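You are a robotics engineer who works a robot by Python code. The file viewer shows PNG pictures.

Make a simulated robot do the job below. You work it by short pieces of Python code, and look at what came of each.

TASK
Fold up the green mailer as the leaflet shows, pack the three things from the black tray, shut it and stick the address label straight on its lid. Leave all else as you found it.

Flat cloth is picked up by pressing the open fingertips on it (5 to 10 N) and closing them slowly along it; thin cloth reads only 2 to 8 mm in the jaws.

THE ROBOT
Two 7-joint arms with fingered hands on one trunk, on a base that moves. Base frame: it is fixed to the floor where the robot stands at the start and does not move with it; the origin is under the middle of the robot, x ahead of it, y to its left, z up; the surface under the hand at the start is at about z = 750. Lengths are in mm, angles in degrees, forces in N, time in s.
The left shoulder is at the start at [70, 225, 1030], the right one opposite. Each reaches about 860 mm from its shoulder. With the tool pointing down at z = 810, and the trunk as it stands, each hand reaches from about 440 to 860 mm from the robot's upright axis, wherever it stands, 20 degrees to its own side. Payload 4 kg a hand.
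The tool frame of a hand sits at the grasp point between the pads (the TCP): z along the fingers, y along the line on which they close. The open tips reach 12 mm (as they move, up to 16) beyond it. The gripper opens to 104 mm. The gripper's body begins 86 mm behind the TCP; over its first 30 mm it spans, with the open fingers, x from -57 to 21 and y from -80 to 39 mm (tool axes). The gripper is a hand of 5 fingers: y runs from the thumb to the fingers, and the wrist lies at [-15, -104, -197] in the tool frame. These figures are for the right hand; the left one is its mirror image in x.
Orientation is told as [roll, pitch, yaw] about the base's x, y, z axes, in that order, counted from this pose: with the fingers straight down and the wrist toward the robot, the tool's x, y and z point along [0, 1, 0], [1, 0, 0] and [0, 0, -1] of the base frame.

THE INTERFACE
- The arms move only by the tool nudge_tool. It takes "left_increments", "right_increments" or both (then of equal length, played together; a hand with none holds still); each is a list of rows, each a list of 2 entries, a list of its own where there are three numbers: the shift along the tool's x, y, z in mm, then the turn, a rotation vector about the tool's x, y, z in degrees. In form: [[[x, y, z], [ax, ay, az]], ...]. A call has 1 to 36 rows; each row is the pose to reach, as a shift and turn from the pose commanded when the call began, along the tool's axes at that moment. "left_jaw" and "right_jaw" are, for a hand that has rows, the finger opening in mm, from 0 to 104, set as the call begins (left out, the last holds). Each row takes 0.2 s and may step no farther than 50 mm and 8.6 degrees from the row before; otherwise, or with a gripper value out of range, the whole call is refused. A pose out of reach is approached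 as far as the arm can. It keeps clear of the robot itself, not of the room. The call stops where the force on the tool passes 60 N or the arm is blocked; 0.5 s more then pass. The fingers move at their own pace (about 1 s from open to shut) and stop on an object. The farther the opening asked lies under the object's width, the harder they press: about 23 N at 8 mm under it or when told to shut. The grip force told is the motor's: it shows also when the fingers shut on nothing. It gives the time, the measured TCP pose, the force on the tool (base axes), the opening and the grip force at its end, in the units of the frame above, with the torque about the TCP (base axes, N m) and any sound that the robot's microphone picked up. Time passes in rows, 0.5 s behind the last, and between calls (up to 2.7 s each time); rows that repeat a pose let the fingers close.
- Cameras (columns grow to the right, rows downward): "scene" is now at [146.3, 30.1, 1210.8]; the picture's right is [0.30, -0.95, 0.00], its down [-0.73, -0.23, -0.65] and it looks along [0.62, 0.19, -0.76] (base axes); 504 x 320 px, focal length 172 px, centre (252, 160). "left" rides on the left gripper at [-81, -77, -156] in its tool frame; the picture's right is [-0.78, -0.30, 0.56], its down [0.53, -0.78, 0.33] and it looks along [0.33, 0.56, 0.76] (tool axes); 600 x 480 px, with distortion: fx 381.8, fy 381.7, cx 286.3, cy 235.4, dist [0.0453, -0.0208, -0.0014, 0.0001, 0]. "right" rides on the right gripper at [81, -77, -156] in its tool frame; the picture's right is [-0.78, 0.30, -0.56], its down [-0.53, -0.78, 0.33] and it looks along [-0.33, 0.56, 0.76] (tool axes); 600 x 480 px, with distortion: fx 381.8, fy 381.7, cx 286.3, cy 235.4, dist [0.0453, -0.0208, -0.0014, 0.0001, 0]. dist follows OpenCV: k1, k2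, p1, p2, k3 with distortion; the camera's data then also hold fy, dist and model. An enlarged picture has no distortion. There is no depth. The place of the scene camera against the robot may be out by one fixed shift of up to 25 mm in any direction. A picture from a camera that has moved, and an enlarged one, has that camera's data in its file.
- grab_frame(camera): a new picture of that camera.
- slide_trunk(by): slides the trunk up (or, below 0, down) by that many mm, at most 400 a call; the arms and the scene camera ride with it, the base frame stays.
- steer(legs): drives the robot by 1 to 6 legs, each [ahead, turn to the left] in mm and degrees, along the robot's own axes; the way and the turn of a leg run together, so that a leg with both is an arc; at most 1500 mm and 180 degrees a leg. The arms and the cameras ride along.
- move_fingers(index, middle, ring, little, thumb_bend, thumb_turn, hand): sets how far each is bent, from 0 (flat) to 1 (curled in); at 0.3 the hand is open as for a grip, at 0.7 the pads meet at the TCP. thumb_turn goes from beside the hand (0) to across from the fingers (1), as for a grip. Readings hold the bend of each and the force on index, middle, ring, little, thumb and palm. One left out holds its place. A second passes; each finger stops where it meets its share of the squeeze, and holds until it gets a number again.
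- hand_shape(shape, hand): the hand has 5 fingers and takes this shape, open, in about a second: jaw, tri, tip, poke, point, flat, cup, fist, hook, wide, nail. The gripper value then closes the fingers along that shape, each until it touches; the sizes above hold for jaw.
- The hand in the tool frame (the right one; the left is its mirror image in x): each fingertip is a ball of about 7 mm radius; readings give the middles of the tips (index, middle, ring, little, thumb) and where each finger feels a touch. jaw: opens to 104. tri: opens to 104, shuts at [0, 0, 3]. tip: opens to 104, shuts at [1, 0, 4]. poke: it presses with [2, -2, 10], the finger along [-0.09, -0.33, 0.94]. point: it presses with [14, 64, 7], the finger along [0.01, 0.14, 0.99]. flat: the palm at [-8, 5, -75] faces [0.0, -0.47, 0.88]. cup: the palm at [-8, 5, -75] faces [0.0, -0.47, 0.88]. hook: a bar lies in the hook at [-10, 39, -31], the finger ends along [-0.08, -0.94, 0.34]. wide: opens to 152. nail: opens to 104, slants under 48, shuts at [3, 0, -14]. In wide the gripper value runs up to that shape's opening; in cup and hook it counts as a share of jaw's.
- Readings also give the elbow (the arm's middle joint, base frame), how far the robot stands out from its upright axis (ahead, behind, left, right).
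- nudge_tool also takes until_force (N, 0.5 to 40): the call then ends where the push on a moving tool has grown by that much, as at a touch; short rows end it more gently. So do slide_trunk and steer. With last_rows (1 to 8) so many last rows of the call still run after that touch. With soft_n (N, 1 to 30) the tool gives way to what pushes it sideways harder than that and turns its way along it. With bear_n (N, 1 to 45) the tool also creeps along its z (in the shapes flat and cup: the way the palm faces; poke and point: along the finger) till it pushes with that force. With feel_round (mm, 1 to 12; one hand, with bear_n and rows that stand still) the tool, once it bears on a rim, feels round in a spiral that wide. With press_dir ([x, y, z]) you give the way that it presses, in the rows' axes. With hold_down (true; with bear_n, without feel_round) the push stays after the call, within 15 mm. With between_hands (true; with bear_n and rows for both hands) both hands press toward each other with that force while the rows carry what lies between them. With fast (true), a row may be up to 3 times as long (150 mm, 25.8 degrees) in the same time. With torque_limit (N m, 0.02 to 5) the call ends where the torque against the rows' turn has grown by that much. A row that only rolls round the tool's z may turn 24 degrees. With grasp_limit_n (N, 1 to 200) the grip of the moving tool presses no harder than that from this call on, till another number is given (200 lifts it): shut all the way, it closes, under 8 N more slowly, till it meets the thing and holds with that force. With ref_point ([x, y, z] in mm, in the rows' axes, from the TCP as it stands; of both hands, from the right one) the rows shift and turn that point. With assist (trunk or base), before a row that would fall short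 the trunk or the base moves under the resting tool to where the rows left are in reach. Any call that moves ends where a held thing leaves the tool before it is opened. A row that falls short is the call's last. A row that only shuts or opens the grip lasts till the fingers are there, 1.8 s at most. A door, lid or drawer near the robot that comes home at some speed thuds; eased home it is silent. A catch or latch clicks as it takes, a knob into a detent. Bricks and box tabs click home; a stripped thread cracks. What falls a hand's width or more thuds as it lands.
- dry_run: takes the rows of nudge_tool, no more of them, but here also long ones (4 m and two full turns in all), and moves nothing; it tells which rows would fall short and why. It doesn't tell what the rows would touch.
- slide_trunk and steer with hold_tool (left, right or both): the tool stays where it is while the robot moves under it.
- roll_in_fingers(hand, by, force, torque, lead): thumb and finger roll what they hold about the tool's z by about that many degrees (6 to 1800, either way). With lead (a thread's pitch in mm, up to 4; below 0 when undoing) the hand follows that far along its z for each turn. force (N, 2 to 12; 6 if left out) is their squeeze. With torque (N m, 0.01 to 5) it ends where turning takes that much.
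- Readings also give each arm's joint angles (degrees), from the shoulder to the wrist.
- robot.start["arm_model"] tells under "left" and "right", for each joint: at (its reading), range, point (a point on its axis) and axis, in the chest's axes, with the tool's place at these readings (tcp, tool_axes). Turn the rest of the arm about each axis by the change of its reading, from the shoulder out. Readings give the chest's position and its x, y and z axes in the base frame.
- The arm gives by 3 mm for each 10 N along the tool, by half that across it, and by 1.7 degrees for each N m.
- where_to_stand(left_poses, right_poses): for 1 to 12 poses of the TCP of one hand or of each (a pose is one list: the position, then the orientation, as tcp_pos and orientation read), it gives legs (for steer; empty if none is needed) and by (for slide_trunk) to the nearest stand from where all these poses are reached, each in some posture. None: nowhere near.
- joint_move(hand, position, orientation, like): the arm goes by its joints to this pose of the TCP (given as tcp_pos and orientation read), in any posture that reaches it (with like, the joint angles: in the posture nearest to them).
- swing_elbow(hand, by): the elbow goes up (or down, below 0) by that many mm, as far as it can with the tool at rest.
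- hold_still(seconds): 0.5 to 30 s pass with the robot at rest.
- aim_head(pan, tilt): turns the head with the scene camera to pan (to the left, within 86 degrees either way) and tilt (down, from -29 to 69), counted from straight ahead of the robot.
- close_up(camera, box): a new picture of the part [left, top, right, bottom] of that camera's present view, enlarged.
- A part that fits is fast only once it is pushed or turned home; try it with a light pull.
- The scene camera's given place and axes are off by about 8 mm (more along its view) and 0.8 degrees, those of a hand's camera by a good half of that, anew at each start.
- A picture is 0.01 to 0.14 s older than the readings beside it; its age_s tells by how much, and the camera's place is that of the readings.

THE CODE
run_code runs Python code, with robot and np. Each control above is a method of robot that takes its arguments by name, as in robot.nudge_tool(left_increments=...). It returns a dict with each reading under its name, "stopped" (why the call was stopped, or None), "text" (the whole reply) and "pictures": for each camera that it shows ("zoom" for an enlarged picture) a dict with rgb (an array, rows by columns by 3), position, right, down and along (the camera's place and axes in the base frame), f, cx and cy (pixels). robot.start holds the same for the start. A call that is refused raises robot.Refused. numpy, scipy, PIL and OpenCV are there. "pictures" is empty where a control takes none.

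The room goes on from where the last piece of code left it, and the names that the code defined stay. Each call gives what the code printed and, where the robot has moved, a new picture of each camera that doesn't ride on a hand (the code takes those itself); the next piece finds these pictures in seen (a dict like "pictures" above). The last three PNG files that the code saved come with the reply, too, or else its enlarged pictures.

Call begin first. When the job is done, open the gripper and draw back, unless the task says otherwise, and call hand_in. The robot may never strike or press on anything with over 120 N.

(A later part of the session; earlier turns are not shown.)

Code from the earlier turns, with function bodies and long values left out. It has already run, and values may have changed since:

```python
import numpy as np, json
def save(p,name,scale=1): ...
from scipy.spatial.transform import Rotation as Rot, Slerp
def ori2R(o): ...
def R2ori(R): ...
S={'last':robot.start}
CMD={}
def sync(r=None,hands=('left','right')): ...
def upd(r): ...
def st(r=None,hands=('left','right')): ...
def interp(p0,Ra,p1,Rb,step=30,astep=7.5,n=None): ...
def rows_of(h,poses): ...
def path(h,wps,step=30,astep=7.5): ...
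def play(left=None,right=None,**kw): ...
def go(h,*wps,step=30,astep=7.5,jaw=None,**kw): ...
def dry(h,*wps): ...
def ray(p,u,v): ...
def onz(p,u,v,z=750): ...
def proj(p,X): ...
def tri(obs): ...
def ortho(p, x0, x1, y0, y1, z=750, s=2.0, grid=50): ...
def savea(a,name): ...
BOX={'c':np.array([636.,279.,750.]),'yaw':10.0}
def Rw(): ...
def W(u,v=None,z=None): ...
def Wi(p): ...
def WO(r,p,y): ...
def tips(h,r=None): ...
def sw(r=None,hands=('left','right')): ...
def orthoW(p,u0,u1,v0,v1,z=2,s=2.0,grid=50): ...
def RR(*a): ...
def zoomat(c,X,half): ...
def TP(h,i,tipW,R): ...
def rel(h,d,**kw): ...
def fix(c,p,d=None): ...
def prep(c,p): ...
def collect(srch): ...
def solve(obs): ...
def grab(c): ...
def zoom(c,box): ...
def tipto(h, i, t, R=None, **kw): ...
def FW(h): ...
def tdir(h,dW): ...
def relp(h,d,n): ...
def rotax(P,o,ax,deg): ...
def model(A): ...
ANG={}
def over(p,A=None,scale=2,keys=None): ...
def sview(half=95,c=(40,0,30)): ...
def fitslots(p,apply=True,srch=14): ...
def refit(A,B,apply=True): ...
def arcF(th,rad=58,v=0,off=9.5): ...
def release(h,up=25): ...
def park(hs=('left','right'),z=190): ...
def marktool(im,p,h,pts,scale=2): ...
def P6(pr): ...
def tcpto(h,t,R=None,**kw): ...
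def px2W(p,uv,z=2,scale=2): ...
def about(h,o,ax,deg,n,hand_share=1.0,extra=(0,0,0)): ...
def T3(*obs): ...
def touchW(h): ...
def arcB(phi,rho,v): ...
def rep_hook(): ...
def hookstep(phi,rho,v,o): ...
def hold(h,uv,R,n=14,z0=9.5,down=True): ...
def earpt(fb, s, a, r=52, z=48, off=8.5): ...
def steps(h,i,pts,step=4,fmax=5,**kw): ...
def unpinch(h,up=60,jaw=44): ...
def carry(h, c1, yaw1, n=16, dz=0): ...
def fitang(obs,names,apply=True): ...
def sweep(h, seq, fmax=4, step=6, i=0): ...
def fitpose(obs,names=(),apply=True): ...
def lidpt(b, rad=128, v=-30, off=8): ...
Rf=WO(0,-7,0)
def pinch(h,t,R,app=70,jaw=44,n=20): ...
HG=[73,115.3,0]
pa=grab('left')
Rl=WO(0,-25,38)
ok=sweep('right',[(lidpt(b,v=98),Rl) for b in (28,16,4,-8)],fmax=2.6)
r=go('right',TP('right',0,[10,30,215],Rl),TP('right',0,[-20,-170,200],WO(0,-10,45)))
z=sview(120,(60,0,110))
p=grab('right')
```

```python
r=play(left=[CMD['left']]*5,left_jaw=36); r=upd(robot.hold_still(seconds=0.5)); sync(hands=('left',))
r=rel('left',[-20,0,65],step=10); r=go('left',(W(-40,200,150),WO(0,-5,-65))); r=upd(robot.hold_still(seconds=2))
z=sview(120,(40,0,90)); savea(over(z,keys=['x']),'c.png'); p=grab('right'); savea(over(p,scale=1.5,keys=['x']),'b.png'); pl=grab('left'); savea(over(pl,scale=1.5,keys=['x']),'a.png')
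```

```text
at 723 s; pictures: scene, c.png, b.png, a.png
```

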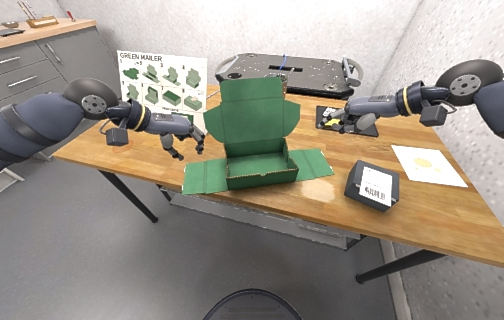

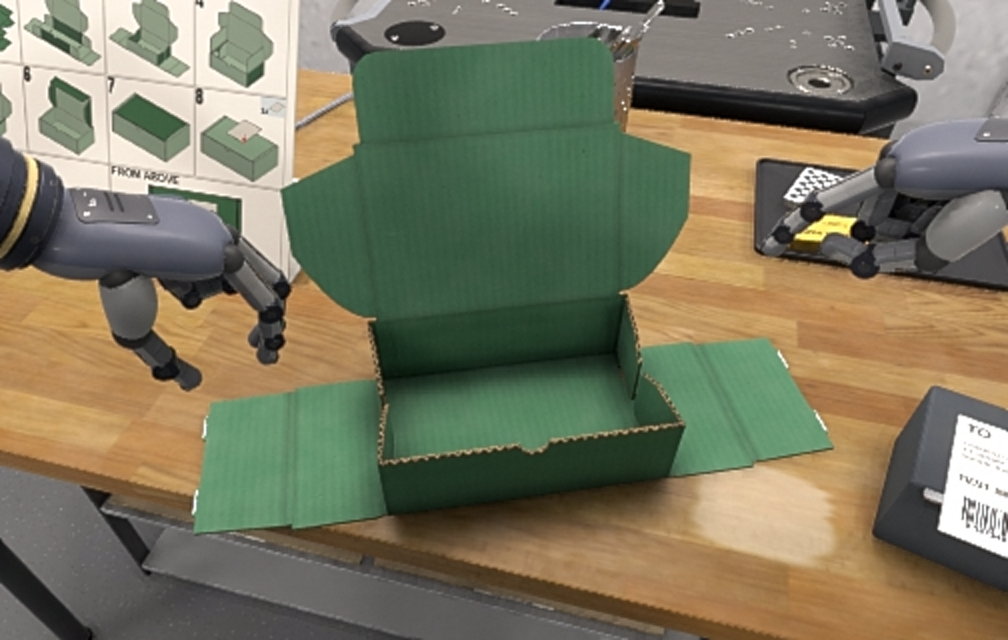

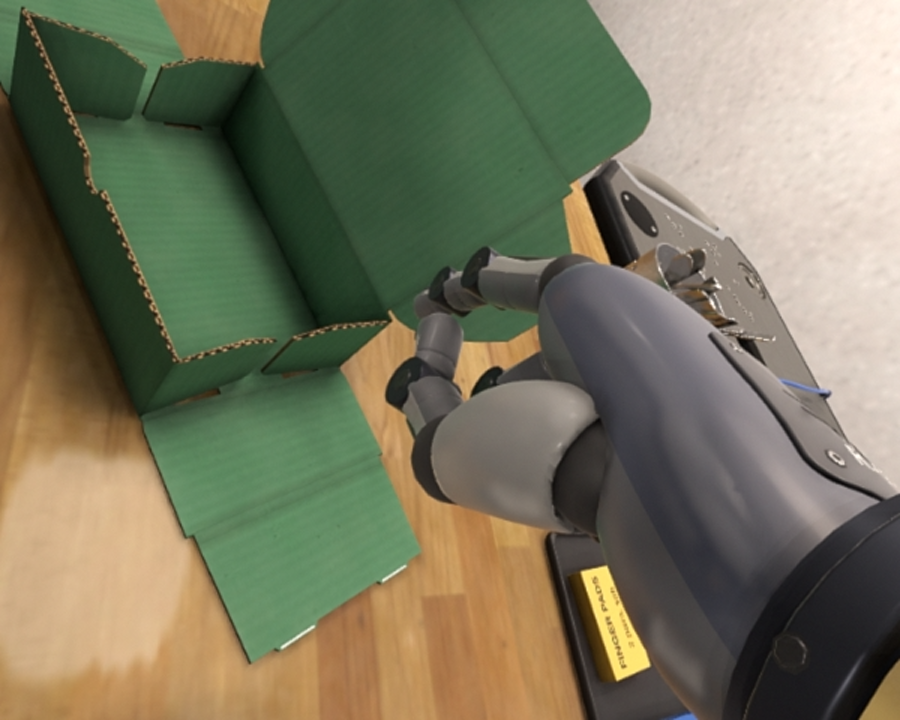

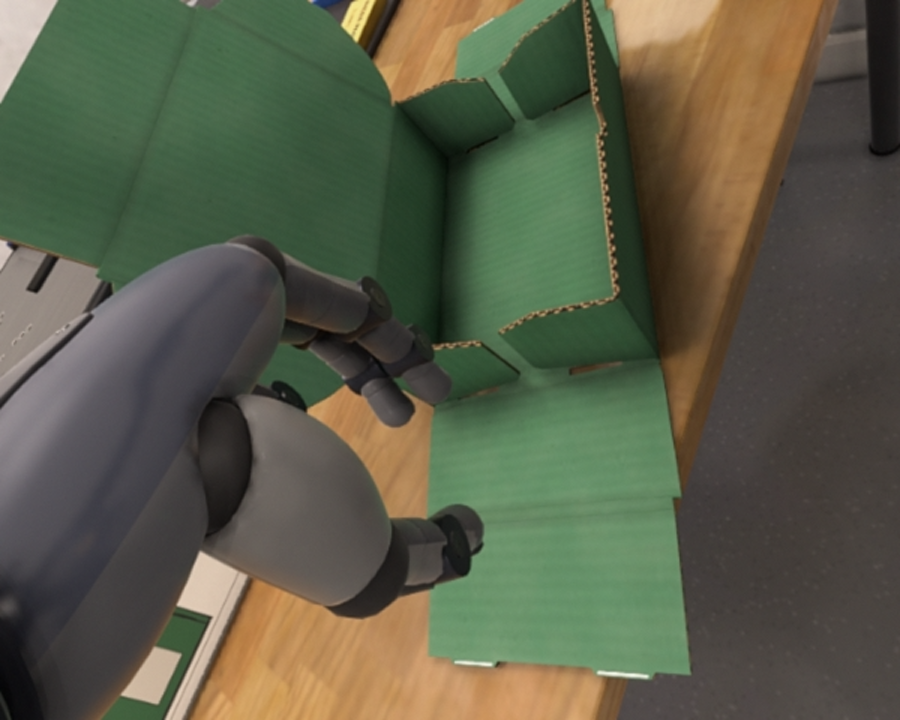

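```python
ANG.update(lid=-18,B=87)
fitpose([(z,2,'Il',1,(194,532)),(z,2,'Il',2,(210,403)),(z,2,'Ir',1,(832,447)),(z,2,'Ir',2,(769,339)),(z,2,'F',1,(683,424)),(z,2,'F',5,(380,463)),(z,2,'wr',4,(690,155)),(z,2,'wl',4,(281,189)),(z,2,'B',1,(626,293)),
 (p,1.5,'Ir',1,(250,660)),(p,1.5,'Ir',2,(420,552)),(p,1.5,'B',1,(388,320)),(p,1.5,'F',1,(175,361)),(p,1.5,'eFl',2,(146,69)),(p,1.5,'eBl',2,(162,67)),(p,1.5,'eFr',2,(274,342)),(p,1.5,'eBr',2,(292,338)),
 (pl,1.5,'Il',1,(690,673)),(pl,1.5,'Il',2,(429,656)),(pl,1.5,'eFl',2,(499,331)),(pl,1.5,'eBl',2,(482,343)),(pl,1.5,'F',5,(616,298))],['F','B','lid','eFl','eBl','eFr','eBr'])
savea(over(z),'c.png')
print('table edge',px2W(pl,(683,485),0,1.5),px2W(pl,(612,680),0,1.5), 'leaflet',Wi([787,553,750]),Wi([974.6,523.5,750]))
print('robot',Wi([43.6,279,750]))
```

```text
d [ 2.6 -0.9  3.5] {'F': 88.9, 'B': 90.3, 'lid': -26.5, 'eFl': 98.6, 'eBl': 95.0, 'eFr': 95.6, 'eBr': 95.9} res [-2.  4. -0. -0.  1.  4. -3.  1.  1.  1. -5.  0. -1. -0. -2.  0.  1.  3. -2.  2.  1. -2.  2. -0.  3. -3.  0. -4. -1. -2.  3. -2. -1.  0.  1. -2. -3.
 -3. -1. -3. -1. -2. -2. -4.] {'c': array([611.5, 301.7, 750. ]), 'yaw': np.float64(13.988137561270534)}
table edge [-77.  184.8   0. ] [-33.9 269.8   0. ] leaflet [231.  201.4   0. ] [406.  127.4   0. ]
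robot [-556.5  115.2    0. ]
at 723 s; pictures: c.png
```

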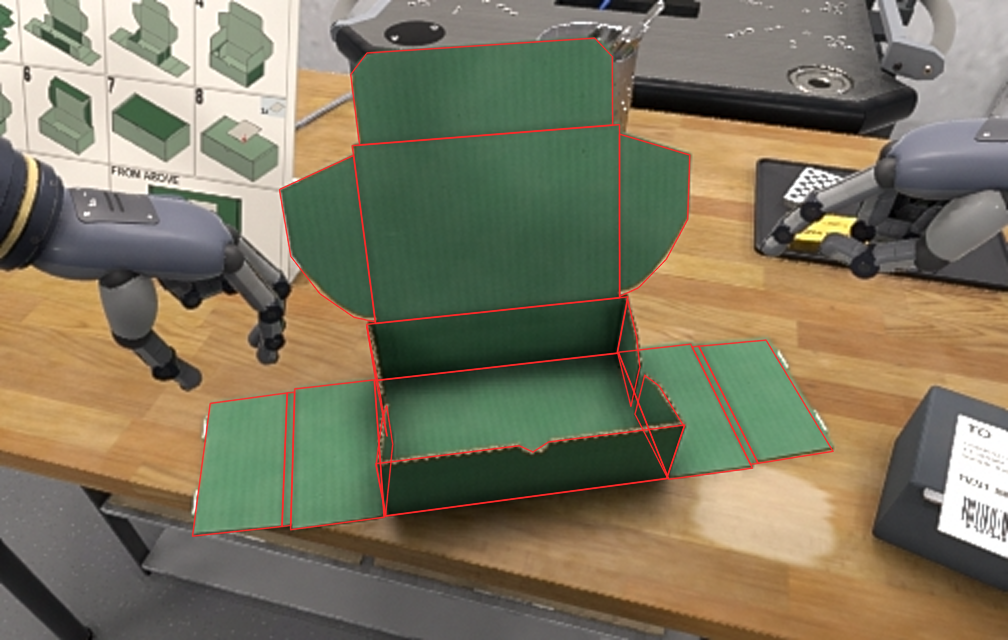

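```python
r=upd(robot.hand_shape(shape='poke',hand='right'))
RH3=RR(('y',-12),('z',75),('y',-4))
r=go('right',TP('right',0,[-10,-100,140],RH3),TP('right',0,[-5,-15,105],RH3))
hold('right',(0,-15),RH3,n=15); print(S['last']['right_finger forces'])
def thumbhook(h):
    r=upd(robot.hand_shape(shape='nail',hand=h)); r=play(**{h:[CMD[h]]*3,h+'_jaw':48})
    for _ in range(2): r=upd(robot.move_fingers(index=0.95,hand=h))
    print(r[h+'_fingertips'])
r=go('left',(W(-70,260,130),WO(0,-10,-65))); thumbhook('left')
Rs=WO(0,-22,-62)
dry('left',TP('left',4,[-62,290,60],Rs),TP('left',4,[-62,290,-11],Rs),TP('left',4,[-61,255,-11],Rs),TP('left',4,[0,200,110],Rs),TP('left',4,[0,70,115],Rs))
r=go('left',TP('left',4,[-64,290,60],Rs)); r=tipto('left',4,[-64,290,20]); r=rel('left',[0,0,-31],step=5,until_force=3); print(tips('left'),r['left_finger forces'])
p=grab('left'); savea(over(p,scale=1.5,keys=['Il','Sl','Rl']),'a.png')
```

```text
STOP: stopped in row 5 (right hand): the force on the tool changed by as much as was asked; the commanded pose now lies on the row's line, as far along as the tool got
hold tip [ -2.2 -16.6   8.9] F [-2.3 -1.3 15.4]
[14.7, 0.1, 0.0, 0.1, 0.0, 0.0]
[[-5.2, -12.1, -48.9], [8.8, -3.9, -47.4], [25.3, -7.0, -54.9], [35.2, -7.7, -61.0], [-1.1, -31.9, -14.2]]
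every row is in reach
left fingertips at the last pose, as now bent (base frame): [[595.0, 365.0, 905.0], [611.0, 368.0, 906.0], [619.0, 383.0, 912.0], [625.0, 392.0, 918.0], [594.0, 371.0, 865.0]]
[[-65.5 283.4  29.2]
 [-49.3 282.7  31. ]
 [-37.4 295.5  36.7]
 [-30.1 302.8  42.1]
 [-64.2 289.8 -10.4]] [0.1, 0.0, 0.0, 0.1, 0.0, 0.0]
at 744 s; pictures: scene, a.png
```

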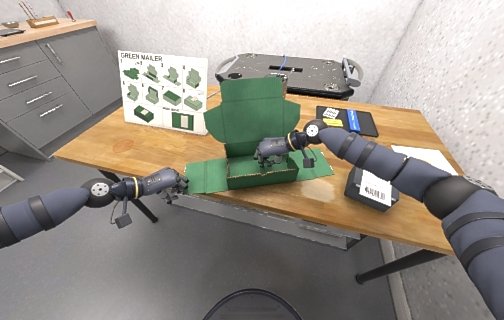

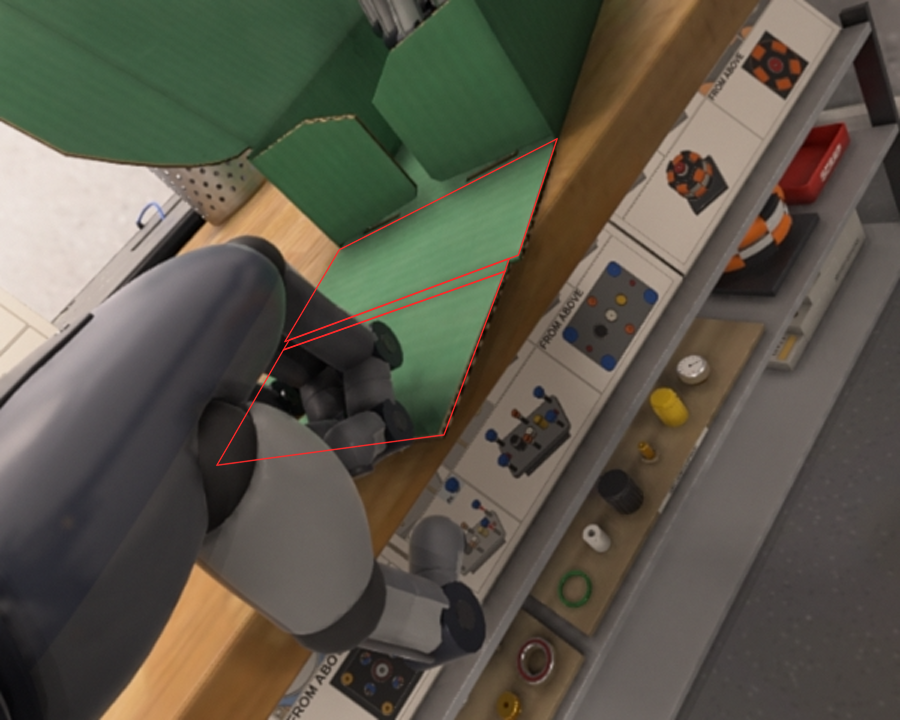

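```python
r=rel('left',[3,-33,0],step=4,until_force=3); print(tips('left')[4],r['left_finger forces'])
def sidept(s,phi,rho,u): return np.array([u,s*(116.7+rho*np.cos(np.radians(phi))),2+rho*np.sin(np.radians(phi))])
ok=sweep('left',[([-61,256,0],Rs),([-58,254,12],Rs),(sidept(1,12,136,-45),Rs),(sidept(1,22,134,-28),Rs),(sidept(1,34,133,-12),Rs),(sidept(1,46,132,-3),Rs),(sidept(1,58,132,0),Rs),(sidept(1,70,132,0),Rs)],i=4,fmax=3.5)
A=dict(ANG,Sl=66,Rl=8,Il=8)
z=sview(90,(0,90,70)); savea(over(z,A),'c.png'); p=grab('left'); savea(over(p,A,scale=1.5,keys=['Il','Sl','Rl']),'a.png'); sw()
```

```text
[-61.  257.3  -9.8] [0.0, 0.0, 0.1, 0.1, 0.0, 0.1]
[-62.2 256.6  -0.7] [-0.3  0.1 -0.2] [0.0, 0.1, 0.0, 0.0, 0.2, 0.0]
[-56.5 254.5  11.9] [ 0.2  0.3 -0.7] [0.0, 0.1, 0.1, 0.0, 0.5, 0.0]
[-46.1 248.   30.9] [ 0.4  0.7 -0.5] [0.1, 0.0, 0.0, 0.0, 0.8, 0.0]
[-27.6 243.2  50.6] [-1.2  0.3 -1.1] [0.1, 0.1, 0.0, 0.1, 1.0, 0.0]
[-11.1 226.5  76. ] [-0.7  1.8 -0.1] [0.0, 0.0, 0.0, 0.0, 1.0, 0.0]
[ -3.4 209.   97.4] [-0.6  0.4 -0.6] [0.1, 0.0, 0.0, 0.1, 1.0, 0.0]
[  1.4 188.2 113.7] [ 0.5  0.8 -1.2] [0.0, 0.0, 0.1, 0.0, 1.0, 0.1]
[ -2.5 161.1 124.9] [ 0.3  1.5 -0.1] [0.0, 0.1, 0.1, 0.1, 0.8, 0.1]
left W [ 14.8 130.8 124. ] ori [  0.  -22.5 -62.2] F [ 0.3  1.5 -0.1] w 26.0 ff [0.0, 0.1, 0.1, 0.1, 0.8, 0.1] J [77, 55, -83, 108, 84, -30, -3]
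right W [  0.6 -15.1  12.3] ori [ -4.  -13.4  75.7] F [-0.2  2.  14.7] w 0.0 ff [14.5, 0.0, 0.1, 0.1, 0.0, 0.1] J [64, 34, -74, 82, 105, -49, -55]
  > left_touch: [-, -, -, -, [-6.4, -28.3, -6.1]]
  > right_touch: [[6.5, -4.8, 8.1], -, -, -, -]
at 758 s; pictures: scene, c.png, a.png
```

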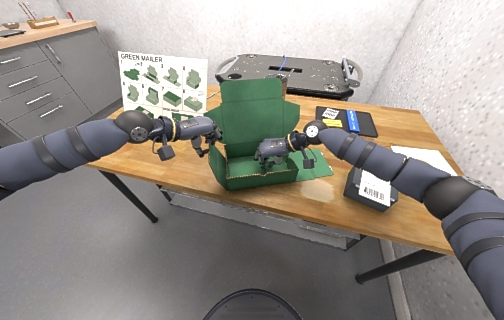

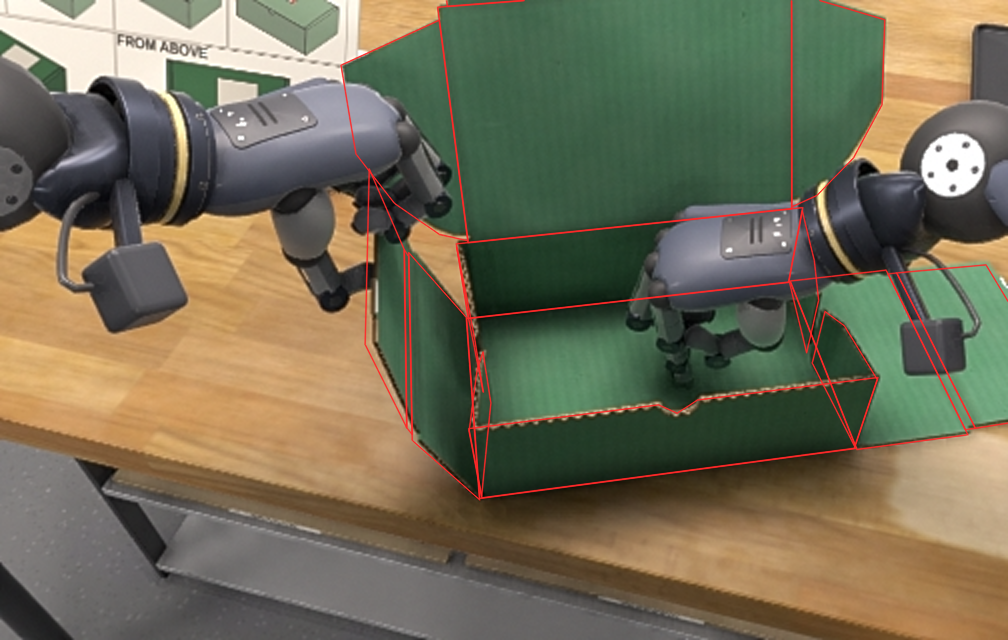

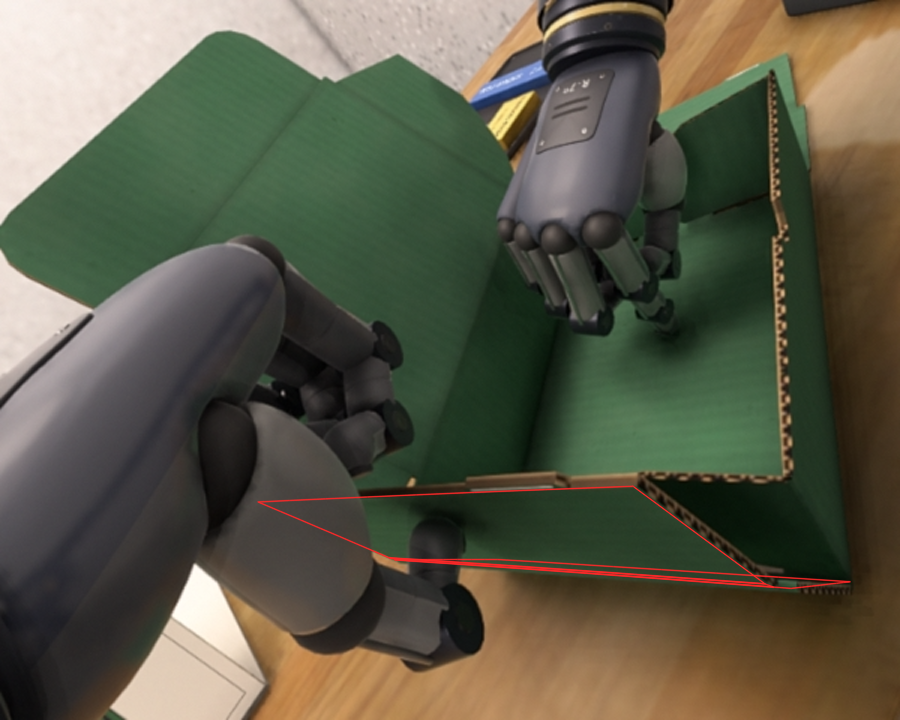

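```python
def rollpt(s,psi,r=55,u=0,off=9.5,c=(113.5,76)):
    t=np.radians(psi); return np.array([u,s*(c[0]-r*np.sin(t)+off*np.cos(t)),c[1]+r*np.cos(t)+off*np.sin(t)])
ok=sweep('left',[(sidept(1,80,132,0),Rs),(sidept(1,89,132,0),Rs),(rollpt(1,18),WO(0,-20,-65)),(rollpt(1,32),WO(0,-16,-68)),(rollpt(1,46),WO(0,-12,-70)),(rollpt(1,60),WO(0,-8,-72))],i=4,fmax=5)
A=dict(ANG,Sl=90,Rl=35,Il=28)
z=sview(60,(0,90,70)); savea(over(z,A,keys=['Il','Sl','Rl']),'c.png'); p=grab('left'); savea(over(p,A,scale=1.5,keys=['Il','Sl','Rl']),'a.png'); sw()
zz=zoomat('right',W(-70,113,75),70); save(zz,'b.png',1.5)
```

```text
[  1.5 140.5 134.1] [-0.2  0.1  0.4] [0.0, 0.1, 0.1, 0.0, 0.7, 0.0]
[ -1.  119.7 133.2] [ 0.8  0.5 -0.5] [0.0, 0.1, 0.0, 0.1, 0.7, 0.0]
[ -0.  105.1 129.9] [-0.6 -0.4  0.2] [0.0, 0.1, 0.0, 0.0, 1.3, 0.0]
[  2.1  96.  128.3] [-0.5  0.8  1.2] [0.0, 0.1, 0.0, 0.1, 1.7, 0.1]
[  0.2  81.  121.8] [0.6 0.4 3.6] [0.0, 1.4, 0.1, 0.0, 3.3, 0.1]
STOP: stopped in row 3 (left hand): the held thing left the tool; the commanded pose is now the measured one
[  0.   71.1 112.8] [-0.3  2.2  2.4] [0.0, 0.0, 0.0, 0.1, 2.7, 0.0]
BREAK
left W [  9.8  38.5 103.5] ori [  0.5  -8.1 -72.5] F [-0.3  2.2  2.4] w 26.0 ff [0.0, 0.0, 0.0, 0.1, 2.7, 0.0] J [82, 34, -86, 93, 88, -45, -7]
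right W [  0.6 -19.3  12.3] ori [ -4.1 -12.9  75.7] F [-4.8 -4.5 17.5] w 0.0 ff [17.3, 0.0, 0.0, 0.1, 0.0, 0.1] J [64, 34, -74, 81, 105, -49, -55]
STOPPED: stopped in row 3 (left hand): the held thing left the tool; the commanded pose is now the measured one
  > left_touch: [-, -, -, -, [-6.0, -27.7, -6.8]]
  > right_touch: [[6.4, -5.1, 8.1], -, -, -, -]
at 766 s; pictures: scene, c.png, a.png, b.png
```

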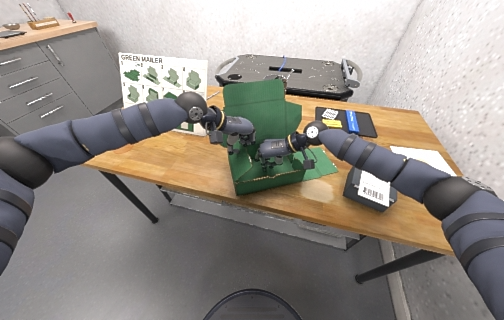

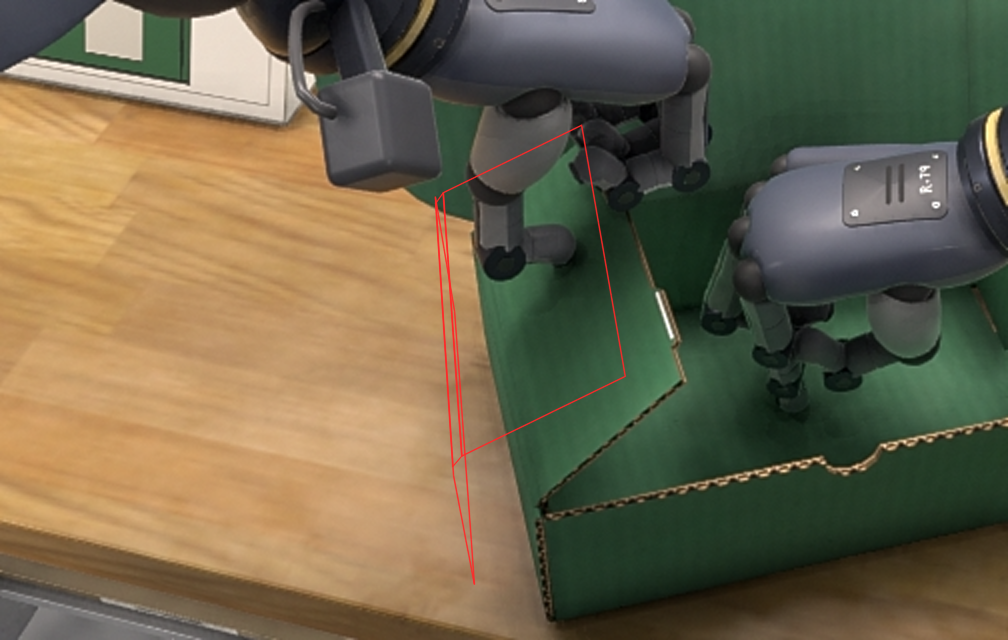

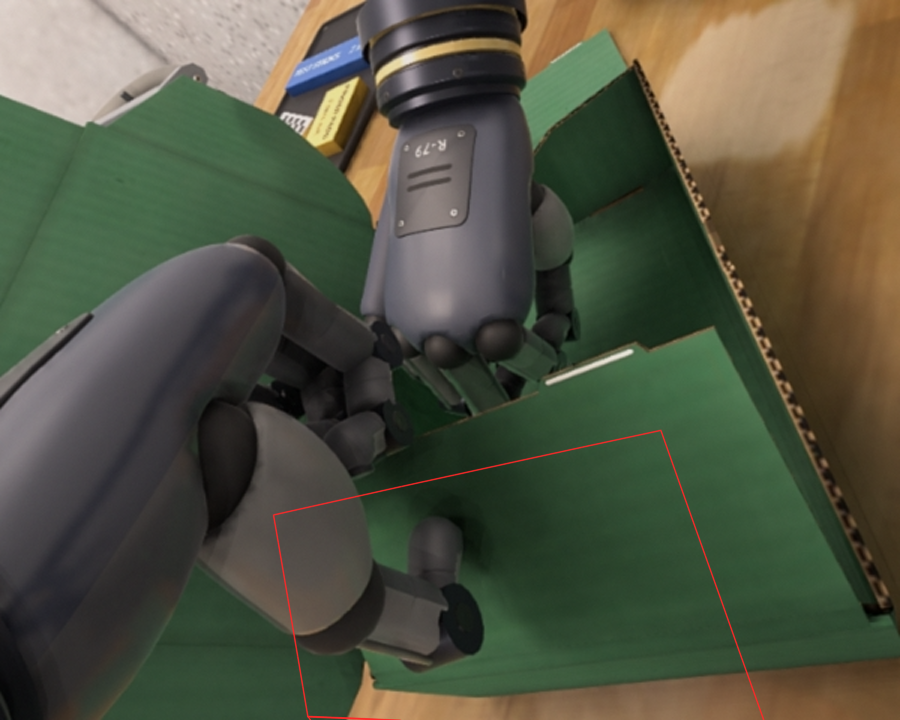

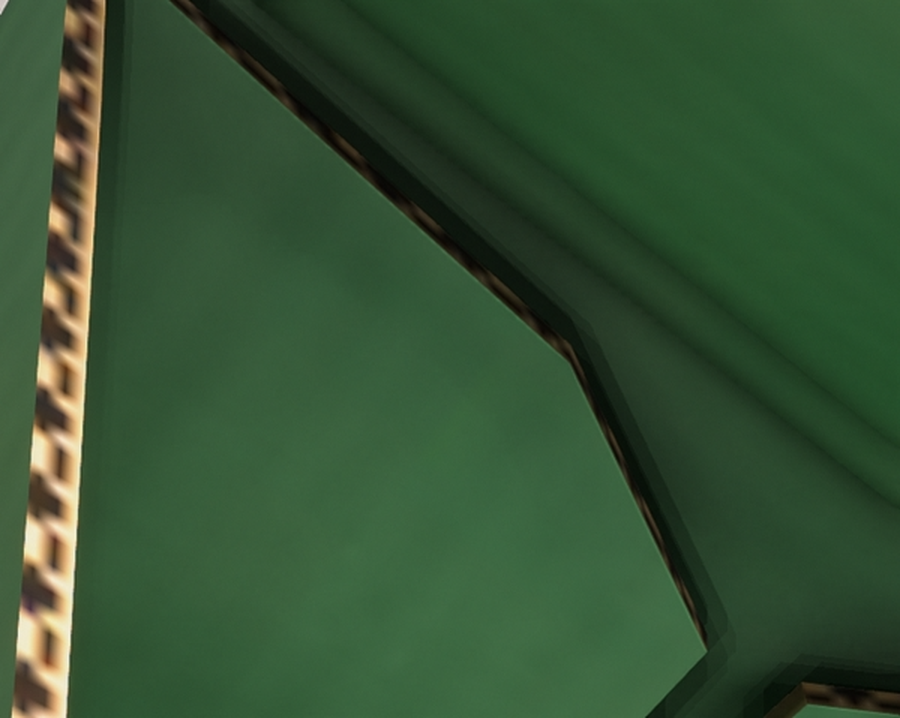

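```python
r=upd(robot.hold_still(seconds=2)); sw()
r=rel('left',[0,15,25],step=6); r=rel('left',[0,40,25],step=10); r=go('left',(W(-60,220,190),WO(0,0,-60))); sw()
r=upd(robot.hold_still(seconds=1))
z=sview(100,(20,0,70)); savea(over(z,keys=['x']),'c.png'); pl=grab('left'); savea(over(pl,scale=1.5,keys=['x']),'a.png')
```

```text
left W [ 10.2  38.5 103.2] ori [  0.3  -8.1 -72.4] F [0.5 0.6 1.8] w 25.9 ff [0.1, 0.0, 0.1, 0.0, 2.3, 0.1] J [82, 34, -86, 93, 88, -45, -7]
right W [  0.1 -18.4  13.2] ori [ -4.1 -13.3  75.7] F [-2.8 -4.8 15.2] w 0.0 ff [14.9, 0.0, 0.0, 0.0, 0.1, 0.0] J [64, 34, -74, 82, 105, -49, -56]
  > left_touch: [-, -, -, -, [-5.7, -27.5, -7.4]]
  > right_touch: [[4.9, 4.6, 10.8], -, -, -, -]
left W [-59.6 218.6 190.9] ori [ -0.1   0.1 -59.9] F [ 0.2  0.8 -0.1] w 25.5 ff [0.0, 0.1, 0.0, 0.1, 0.0, 0.0] J [92, 64, -81, 118, 93, -62, 5]
right W [  1.1 -15.9  13.4] ori [ -4.1 -13.3  75.9] F [-1.  -0.2 14.7] w 0.0 ff [15.4, 0.0, 0.0, 0.1, 0.0, 0.1] J [63, 34, -74, 81, 105, -49, -56]
  > right_touch: [[4.9, 1.1, 10.7], -, -, -, -]
at 774 s; pictures: scene, c.png, a.png
```

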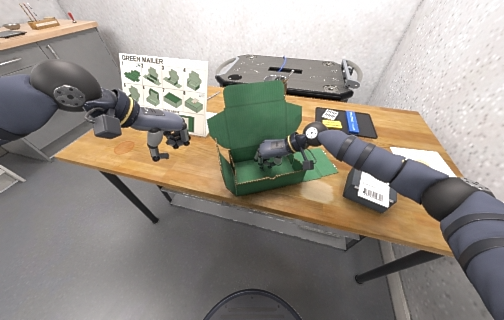

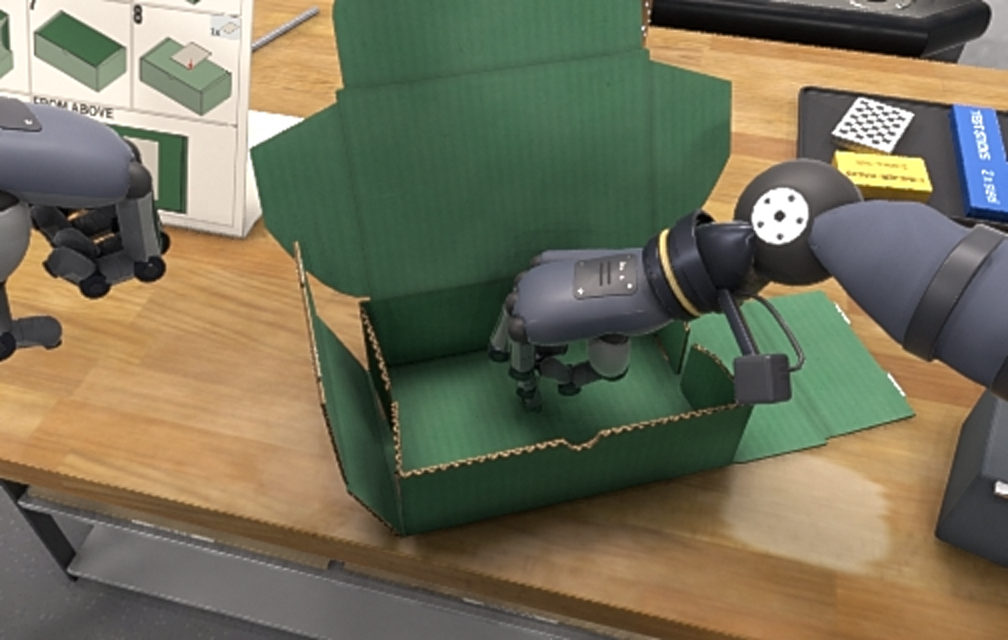

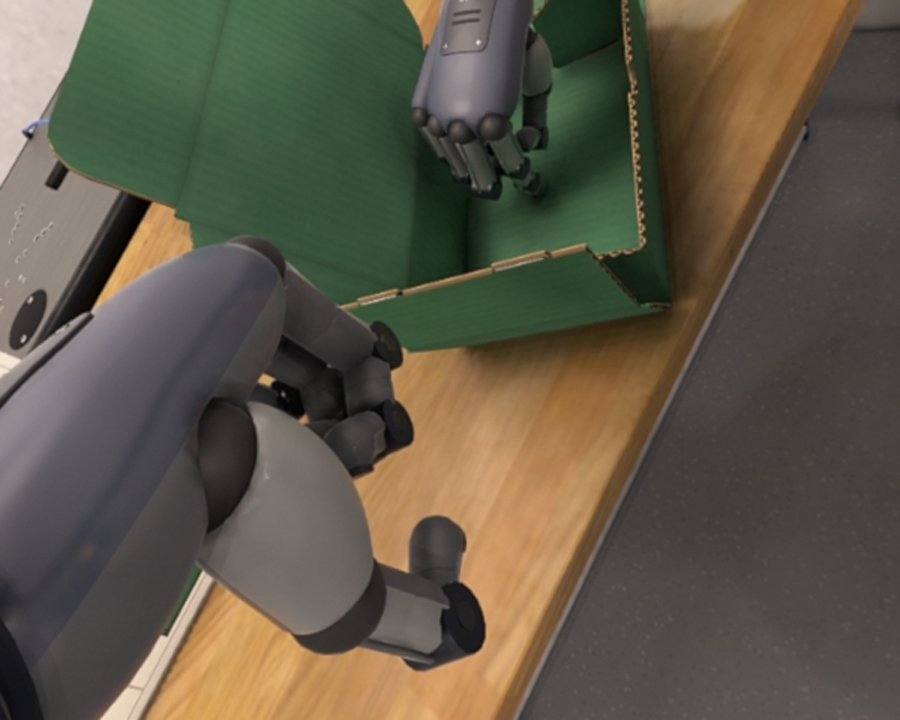

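```python
ANG.update(Sl=66,Rl=18,Il=14)
fitpose([(z,2,'Ir',1,(915,414)),(z,2,'Ir',2,(821,291)),(z,2,'F',6,(404,535)),(z,2,'F',5,(400,475)),(z,2,'wr',4,(730,81)),(z,2,'wl',4,(250,149)),(z,2,'B',2,(362,300)),(z,2,'Sl',1,(348,493)),(z,2,'Il',1,(322,402)),(z,2,'Il',2,(296,243)),(pl,1.5,'Il',1,(585,246)),(pl,1.5,'Sl',1,(668,305)),(pl,1.5,'F',5,(643,248))],['F','B','lid','Sl','Il'])
savea(over(z),'a.png')
release('right',30); r=rel('right',[0,0,75],step=12); r=go('right',(W(-90,-90,170),WO(0,-7,10)))
r=upd(robot.hand_shape(shape='tri',hand='right'))
Rf=WO(0,-5,0)
pinch('right',[-76,-35,52],Rf)
carry('right',(626,348),4,20)
z=sview(110,(20,0,70)); savea(over(z),'c.png'); sw()
```

```text
d [ -7.1 -24.2   5.4] {'F': 90.0, 'B': 87.0, 'lid': -21.3, 'Sl': 63.6, 'Il': 6.7} res [  0.   4.  -1.   1.   2.   2.  -1.   0.   1.  -1.  -2.  -1.  -3.   2.  -4.   1.  -2.   6.  -4.   0.   6.  -6. -17.  -1.  -2.  -7.] {'c': array([604.3, 277.5, 750. ]), 'yaw': np.float64(19.353551444136777)}
NOTE right off by 9.4
open forces [0.0, 0.0, 0.0, 0.0, 0.1, 0.1] [-77.4 -36.1  51.9]
right W [-75.4 -34.5  53.4] ori [-0.2 -5.   0.3] F [0.3 0.2 0.1] w 0.3 ff [9.0, 8.4, 0.0, 0.0, 17.3, 0.0] J [72, 46, -85, 126, 36, -74, 70]
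  > right_touch: [[8.9, 1.8, 3.3], [-10.5, 2.4, 2.9], -, -, [0.0, -0.9, 2.7]]
left W [-113.7  160.2  187.7] ori [ -0.1   0.3 -49.9] F [ 0.8  0.7 -0.6] w 25.5 ff [0.0, 0.0, 0.0, 0.0, 0.0, 0.1] J [97, 64, -84, 118, 96, -62, 4]
right W [-74.6 -34.8  53.2] ori [ 0.1 -4.7  0.3] F [-0.  -0.7 -0.1] w 0.2 ff [10.1, 8.5, 0.0, 0.1, 18.6, 0.1] J [73, 23, -86, 114, 33, -93, 88]
  > right_touch: [[9.7, 2.0, 4.3], [-10.0, 0.7, 2.3], -, -, [-0.8, -1.3, 3.0]]
at 794 s; pictures: scene, a.png, c.png
```

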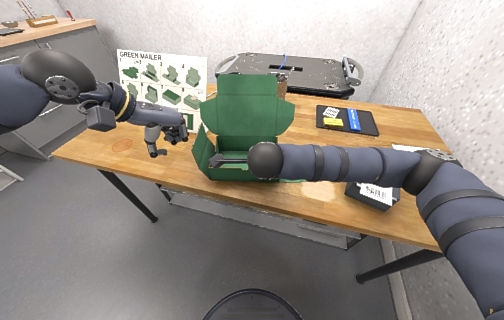

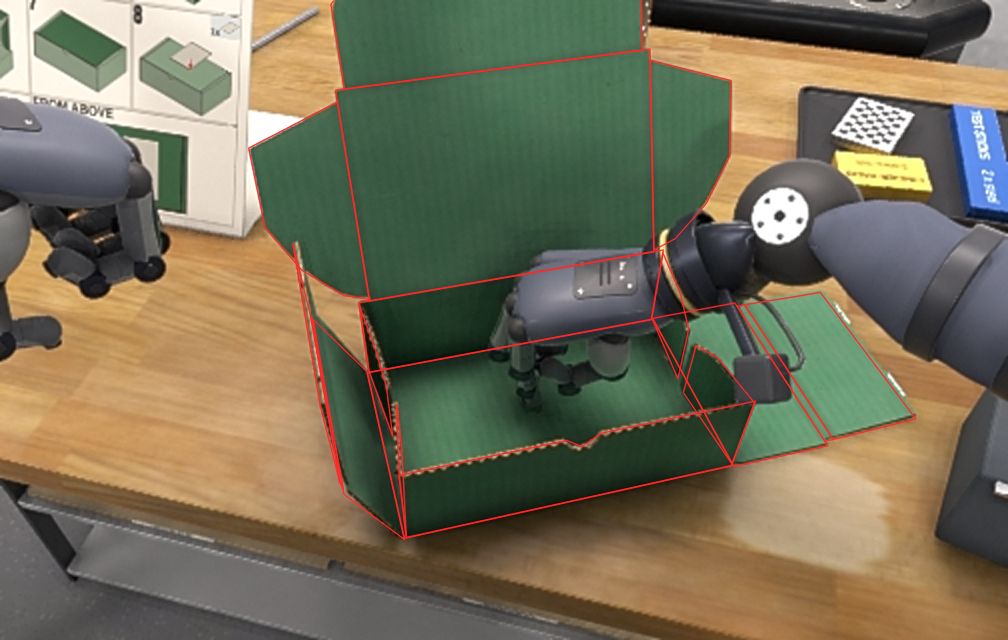

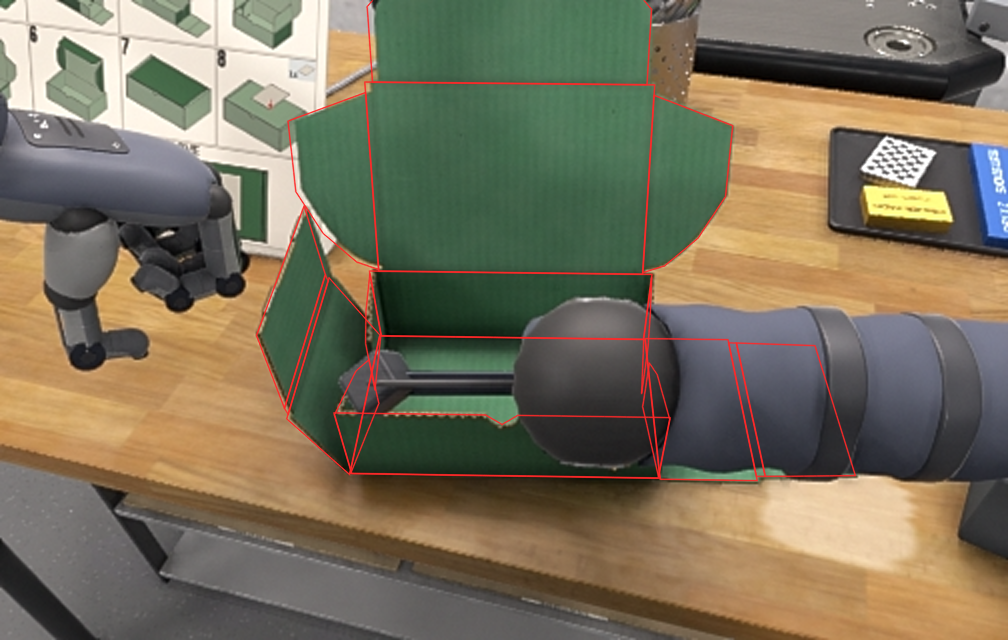

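```python
BOX['yaw']+=0.6; BOX['c']=W(1,0.3,0)
r=rel('right',[0,0,-3],step=1); sw(hands=('right',))
r=go('left',(W(-50,230,190),WO(0,0,-75)))
r=upd(robot.hand_shape(shape='jaw',hand='left'))
Rr=WO(0,0,-90)
r=go('left',(W(-32,225,170),Rr),jaw=56); print(r['left_fingertips'])
dry('left',TP('left',1,[-21,175,130],Rr),TP('left',1,[-21,100,132],Rr),TP('left',1,[-21,60,75],Rr),(W(-32,113,32),Rr))
r=tipto('left',1,[-21,176,130],step=12); print(tips('left'),r['left_finger forces']); sw()
z=sview(90,(0,90,70)); savea(over(z),'c.png'); p=grab('left'); savea(over(p,scale=1.5,keys=['Il','Sl','Rl']),'a.png')
```

```text
right W [-76.3 -34.5  52.2] ori [ 0.3 -5.  -0.2] F [-0.5  0.4  3.9] w 0.2 ff [10.3, 8.7, 0.0, 0.1, 19.1, 0.1] J [73, 23, -86, 114, 33, -93, 88]
  > right_touch: [[10.0, 2.4, 4.1], [-10.3, 1.7, 3.1], -, -, [-1.3, -1.7, 3.8]]
[[-6.0, 36.2, 4.1], [11.0, 39.2, 4.3], [27.0, 37.3, 0.8], [42.0, 38.1, -12.1], [-0.1, -36.5, 3.0]]
every row is in reach
left fingertips at the last pose, as now bent (base frame): [[583.0, 422.0, 778.0], [600.0, 421.0, 778.0], [616.0, 424.0, 782.0], [631.0, 424.0, 793.0], [583.0, 496.0, 779.0]]
[[-37.2 175.  130. ]
 [-20.2 174.9 130.5]
 [ -4.5 174.9 135.3]
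 [ 11.7 172.1 146.3]
 [-31.8 245.9 132.6]] [0.0, 0.1, 0.0, 0.1, 0.0, 0.0]
left W [-31.4 209.8 134.5] ori [ -0.2  -0.2 -89.8] F [-0.1 -0.8 -0.4] w 55.3 ff [0.0, 0.1, 0.0, 0.1, 0.0, 0.0] J [85, 50, -80, 80, 119, -78, -63]
right W [-75.8 -34.3  52.9] ori [ 0.2 -5.1 -0.5] F [ 0.  -1.2  5.4] w 0.2 ff [16.8, 7.0, 0.0, 0.1, 23.4, 0.0] J [73, 23, -86, 114, 32, -93, 88]
  > right_touch: [[13.6, 1.0, 3.1], [-10.2, 0.9, 3.1], -, -, [0.2, -2.9, 2.8]]
at 801 s; pictures: scene, c.png, a.png
```

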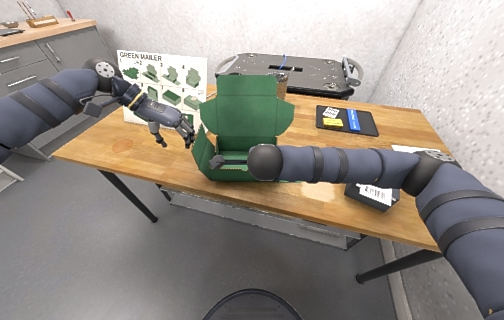

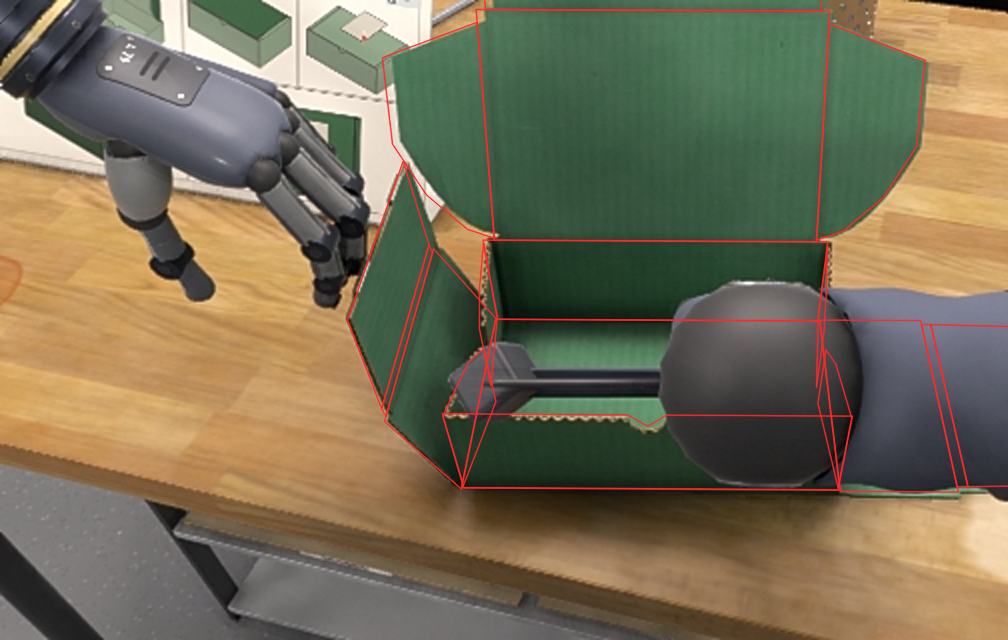

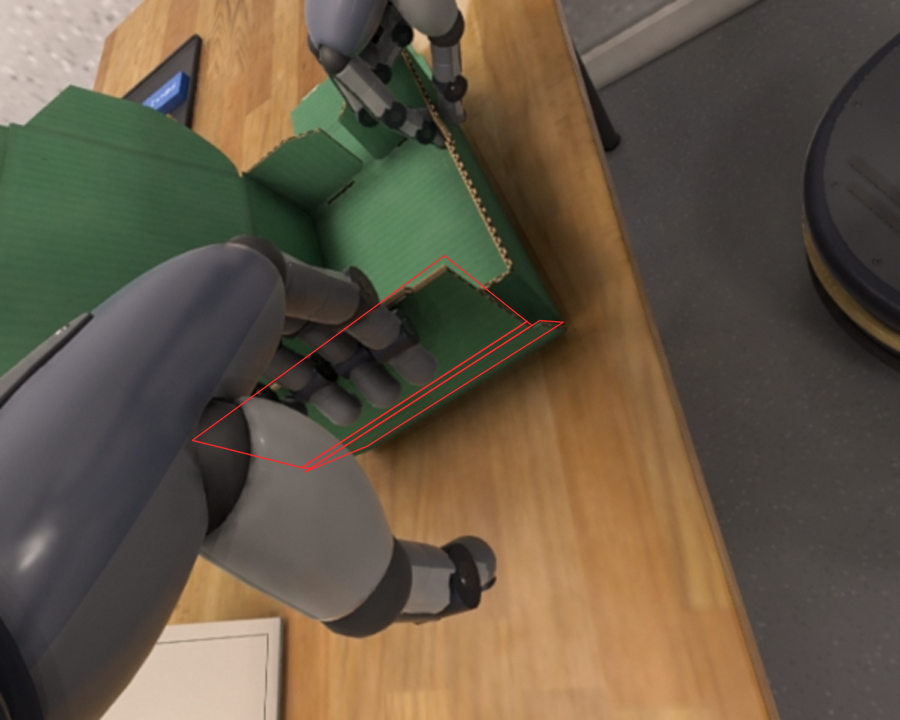

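```python
seq=[([-21,155,129],Rr),([-21,140,130],Rr),([-21,124,131],Rr)]+[(rollpt(1,a,r=53,u=-21),Rr) for a in (15,32,48,62,76,90)]
ok=sweep('left',seq,i=1,fmax=6); sw()
A=dict(ANG,Sl=90,Rl=55,Il=38)
z=sview(60,(0,90,70)); savea(over(z,A,keys=['Il','Sl','Rl']),'c.png'); p=grab('left'); savea(over(p,A,scale=1.5,keys=['Il','Sl','Rl']),'a.png')
zz=zoomat('left',W(-72,112,73),45); save(zz,'b.png',1.5)
```

```text
[-21.5 153.8 127.8] [0.4 0.5 0.3] [0.1, 0.1, 0.0, 0.1, 0.0, 0.0]
[-21.6 139.6 132. ] [ 0.   0.  -0.5] [0.0, 0.3, 0.1, 0.0, 0.0, 0.1]
[-20.2 124.2 129.1] [-0.4  0.6  0.9] [0.0, 0.5, 0.0, 0.0, 0.0, 0.1]
[-20.7 110.6 131.1] [1.1 0.2 0. ] [0.0, 0.6, 0.0, 0.1, 0.0, 0.0]
[-20.6  92.3 123.4] [0.1 0.9 0.6] [0.1, 1.0, 0.0, 0.0, 0.1, 0.0]
[-18.4  81.1 121.2] [0.6 0.7 1.1] [0.2, 1.4, 0.1, 0.0, 0.1, 0.0]
[-22.5  70.  108.1] [1.3 1.5 1.5] [1.6, 0.5, 0.0, 0.0, 0.0, 0.0]
[-21.7  66.3  98.4] [0.4 1.3 1.1] [1.6, 0.1, 0.0, 0.0, 0.1, 0.0]
[-19.8  59.1  86.5] [ 0.7 -0.6  0.1] [1.3, 0.3, 0.2, 0.0, 0.0, 0.0]
left W [-30.4  94.2  90.8] ori [ -0.1  -0.3 -89.8] F [ 0.7 -0.6  0.1] w 56.3 ff [1.3, 0.3, 0.2, 0.0, 0.0, 0.0] J [84, 39, -85, 83, 114, -66, -53]
right W [-76.2 -34.1  52.4] ori [ 0.2 -5.1 -0.6] F [ 0.4 -0.7  4.8] w 0.4 ff [15.1, 6.0, 0.1, 0.1, 21.4, 0.1] J [73, 23, -86, 114, 33, -93, 88]
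  > left_touch: [[-10.1, 37.7, 12.3], -, -, -, -]
  > right_touch: [[11.2, 1.1, 3.0], [-8.5, 2.0, 2.3], -, -, [-0.4, -2.1, 2.1]]
at 811 s; pictures: scene, c.png, a.png, b.png
```

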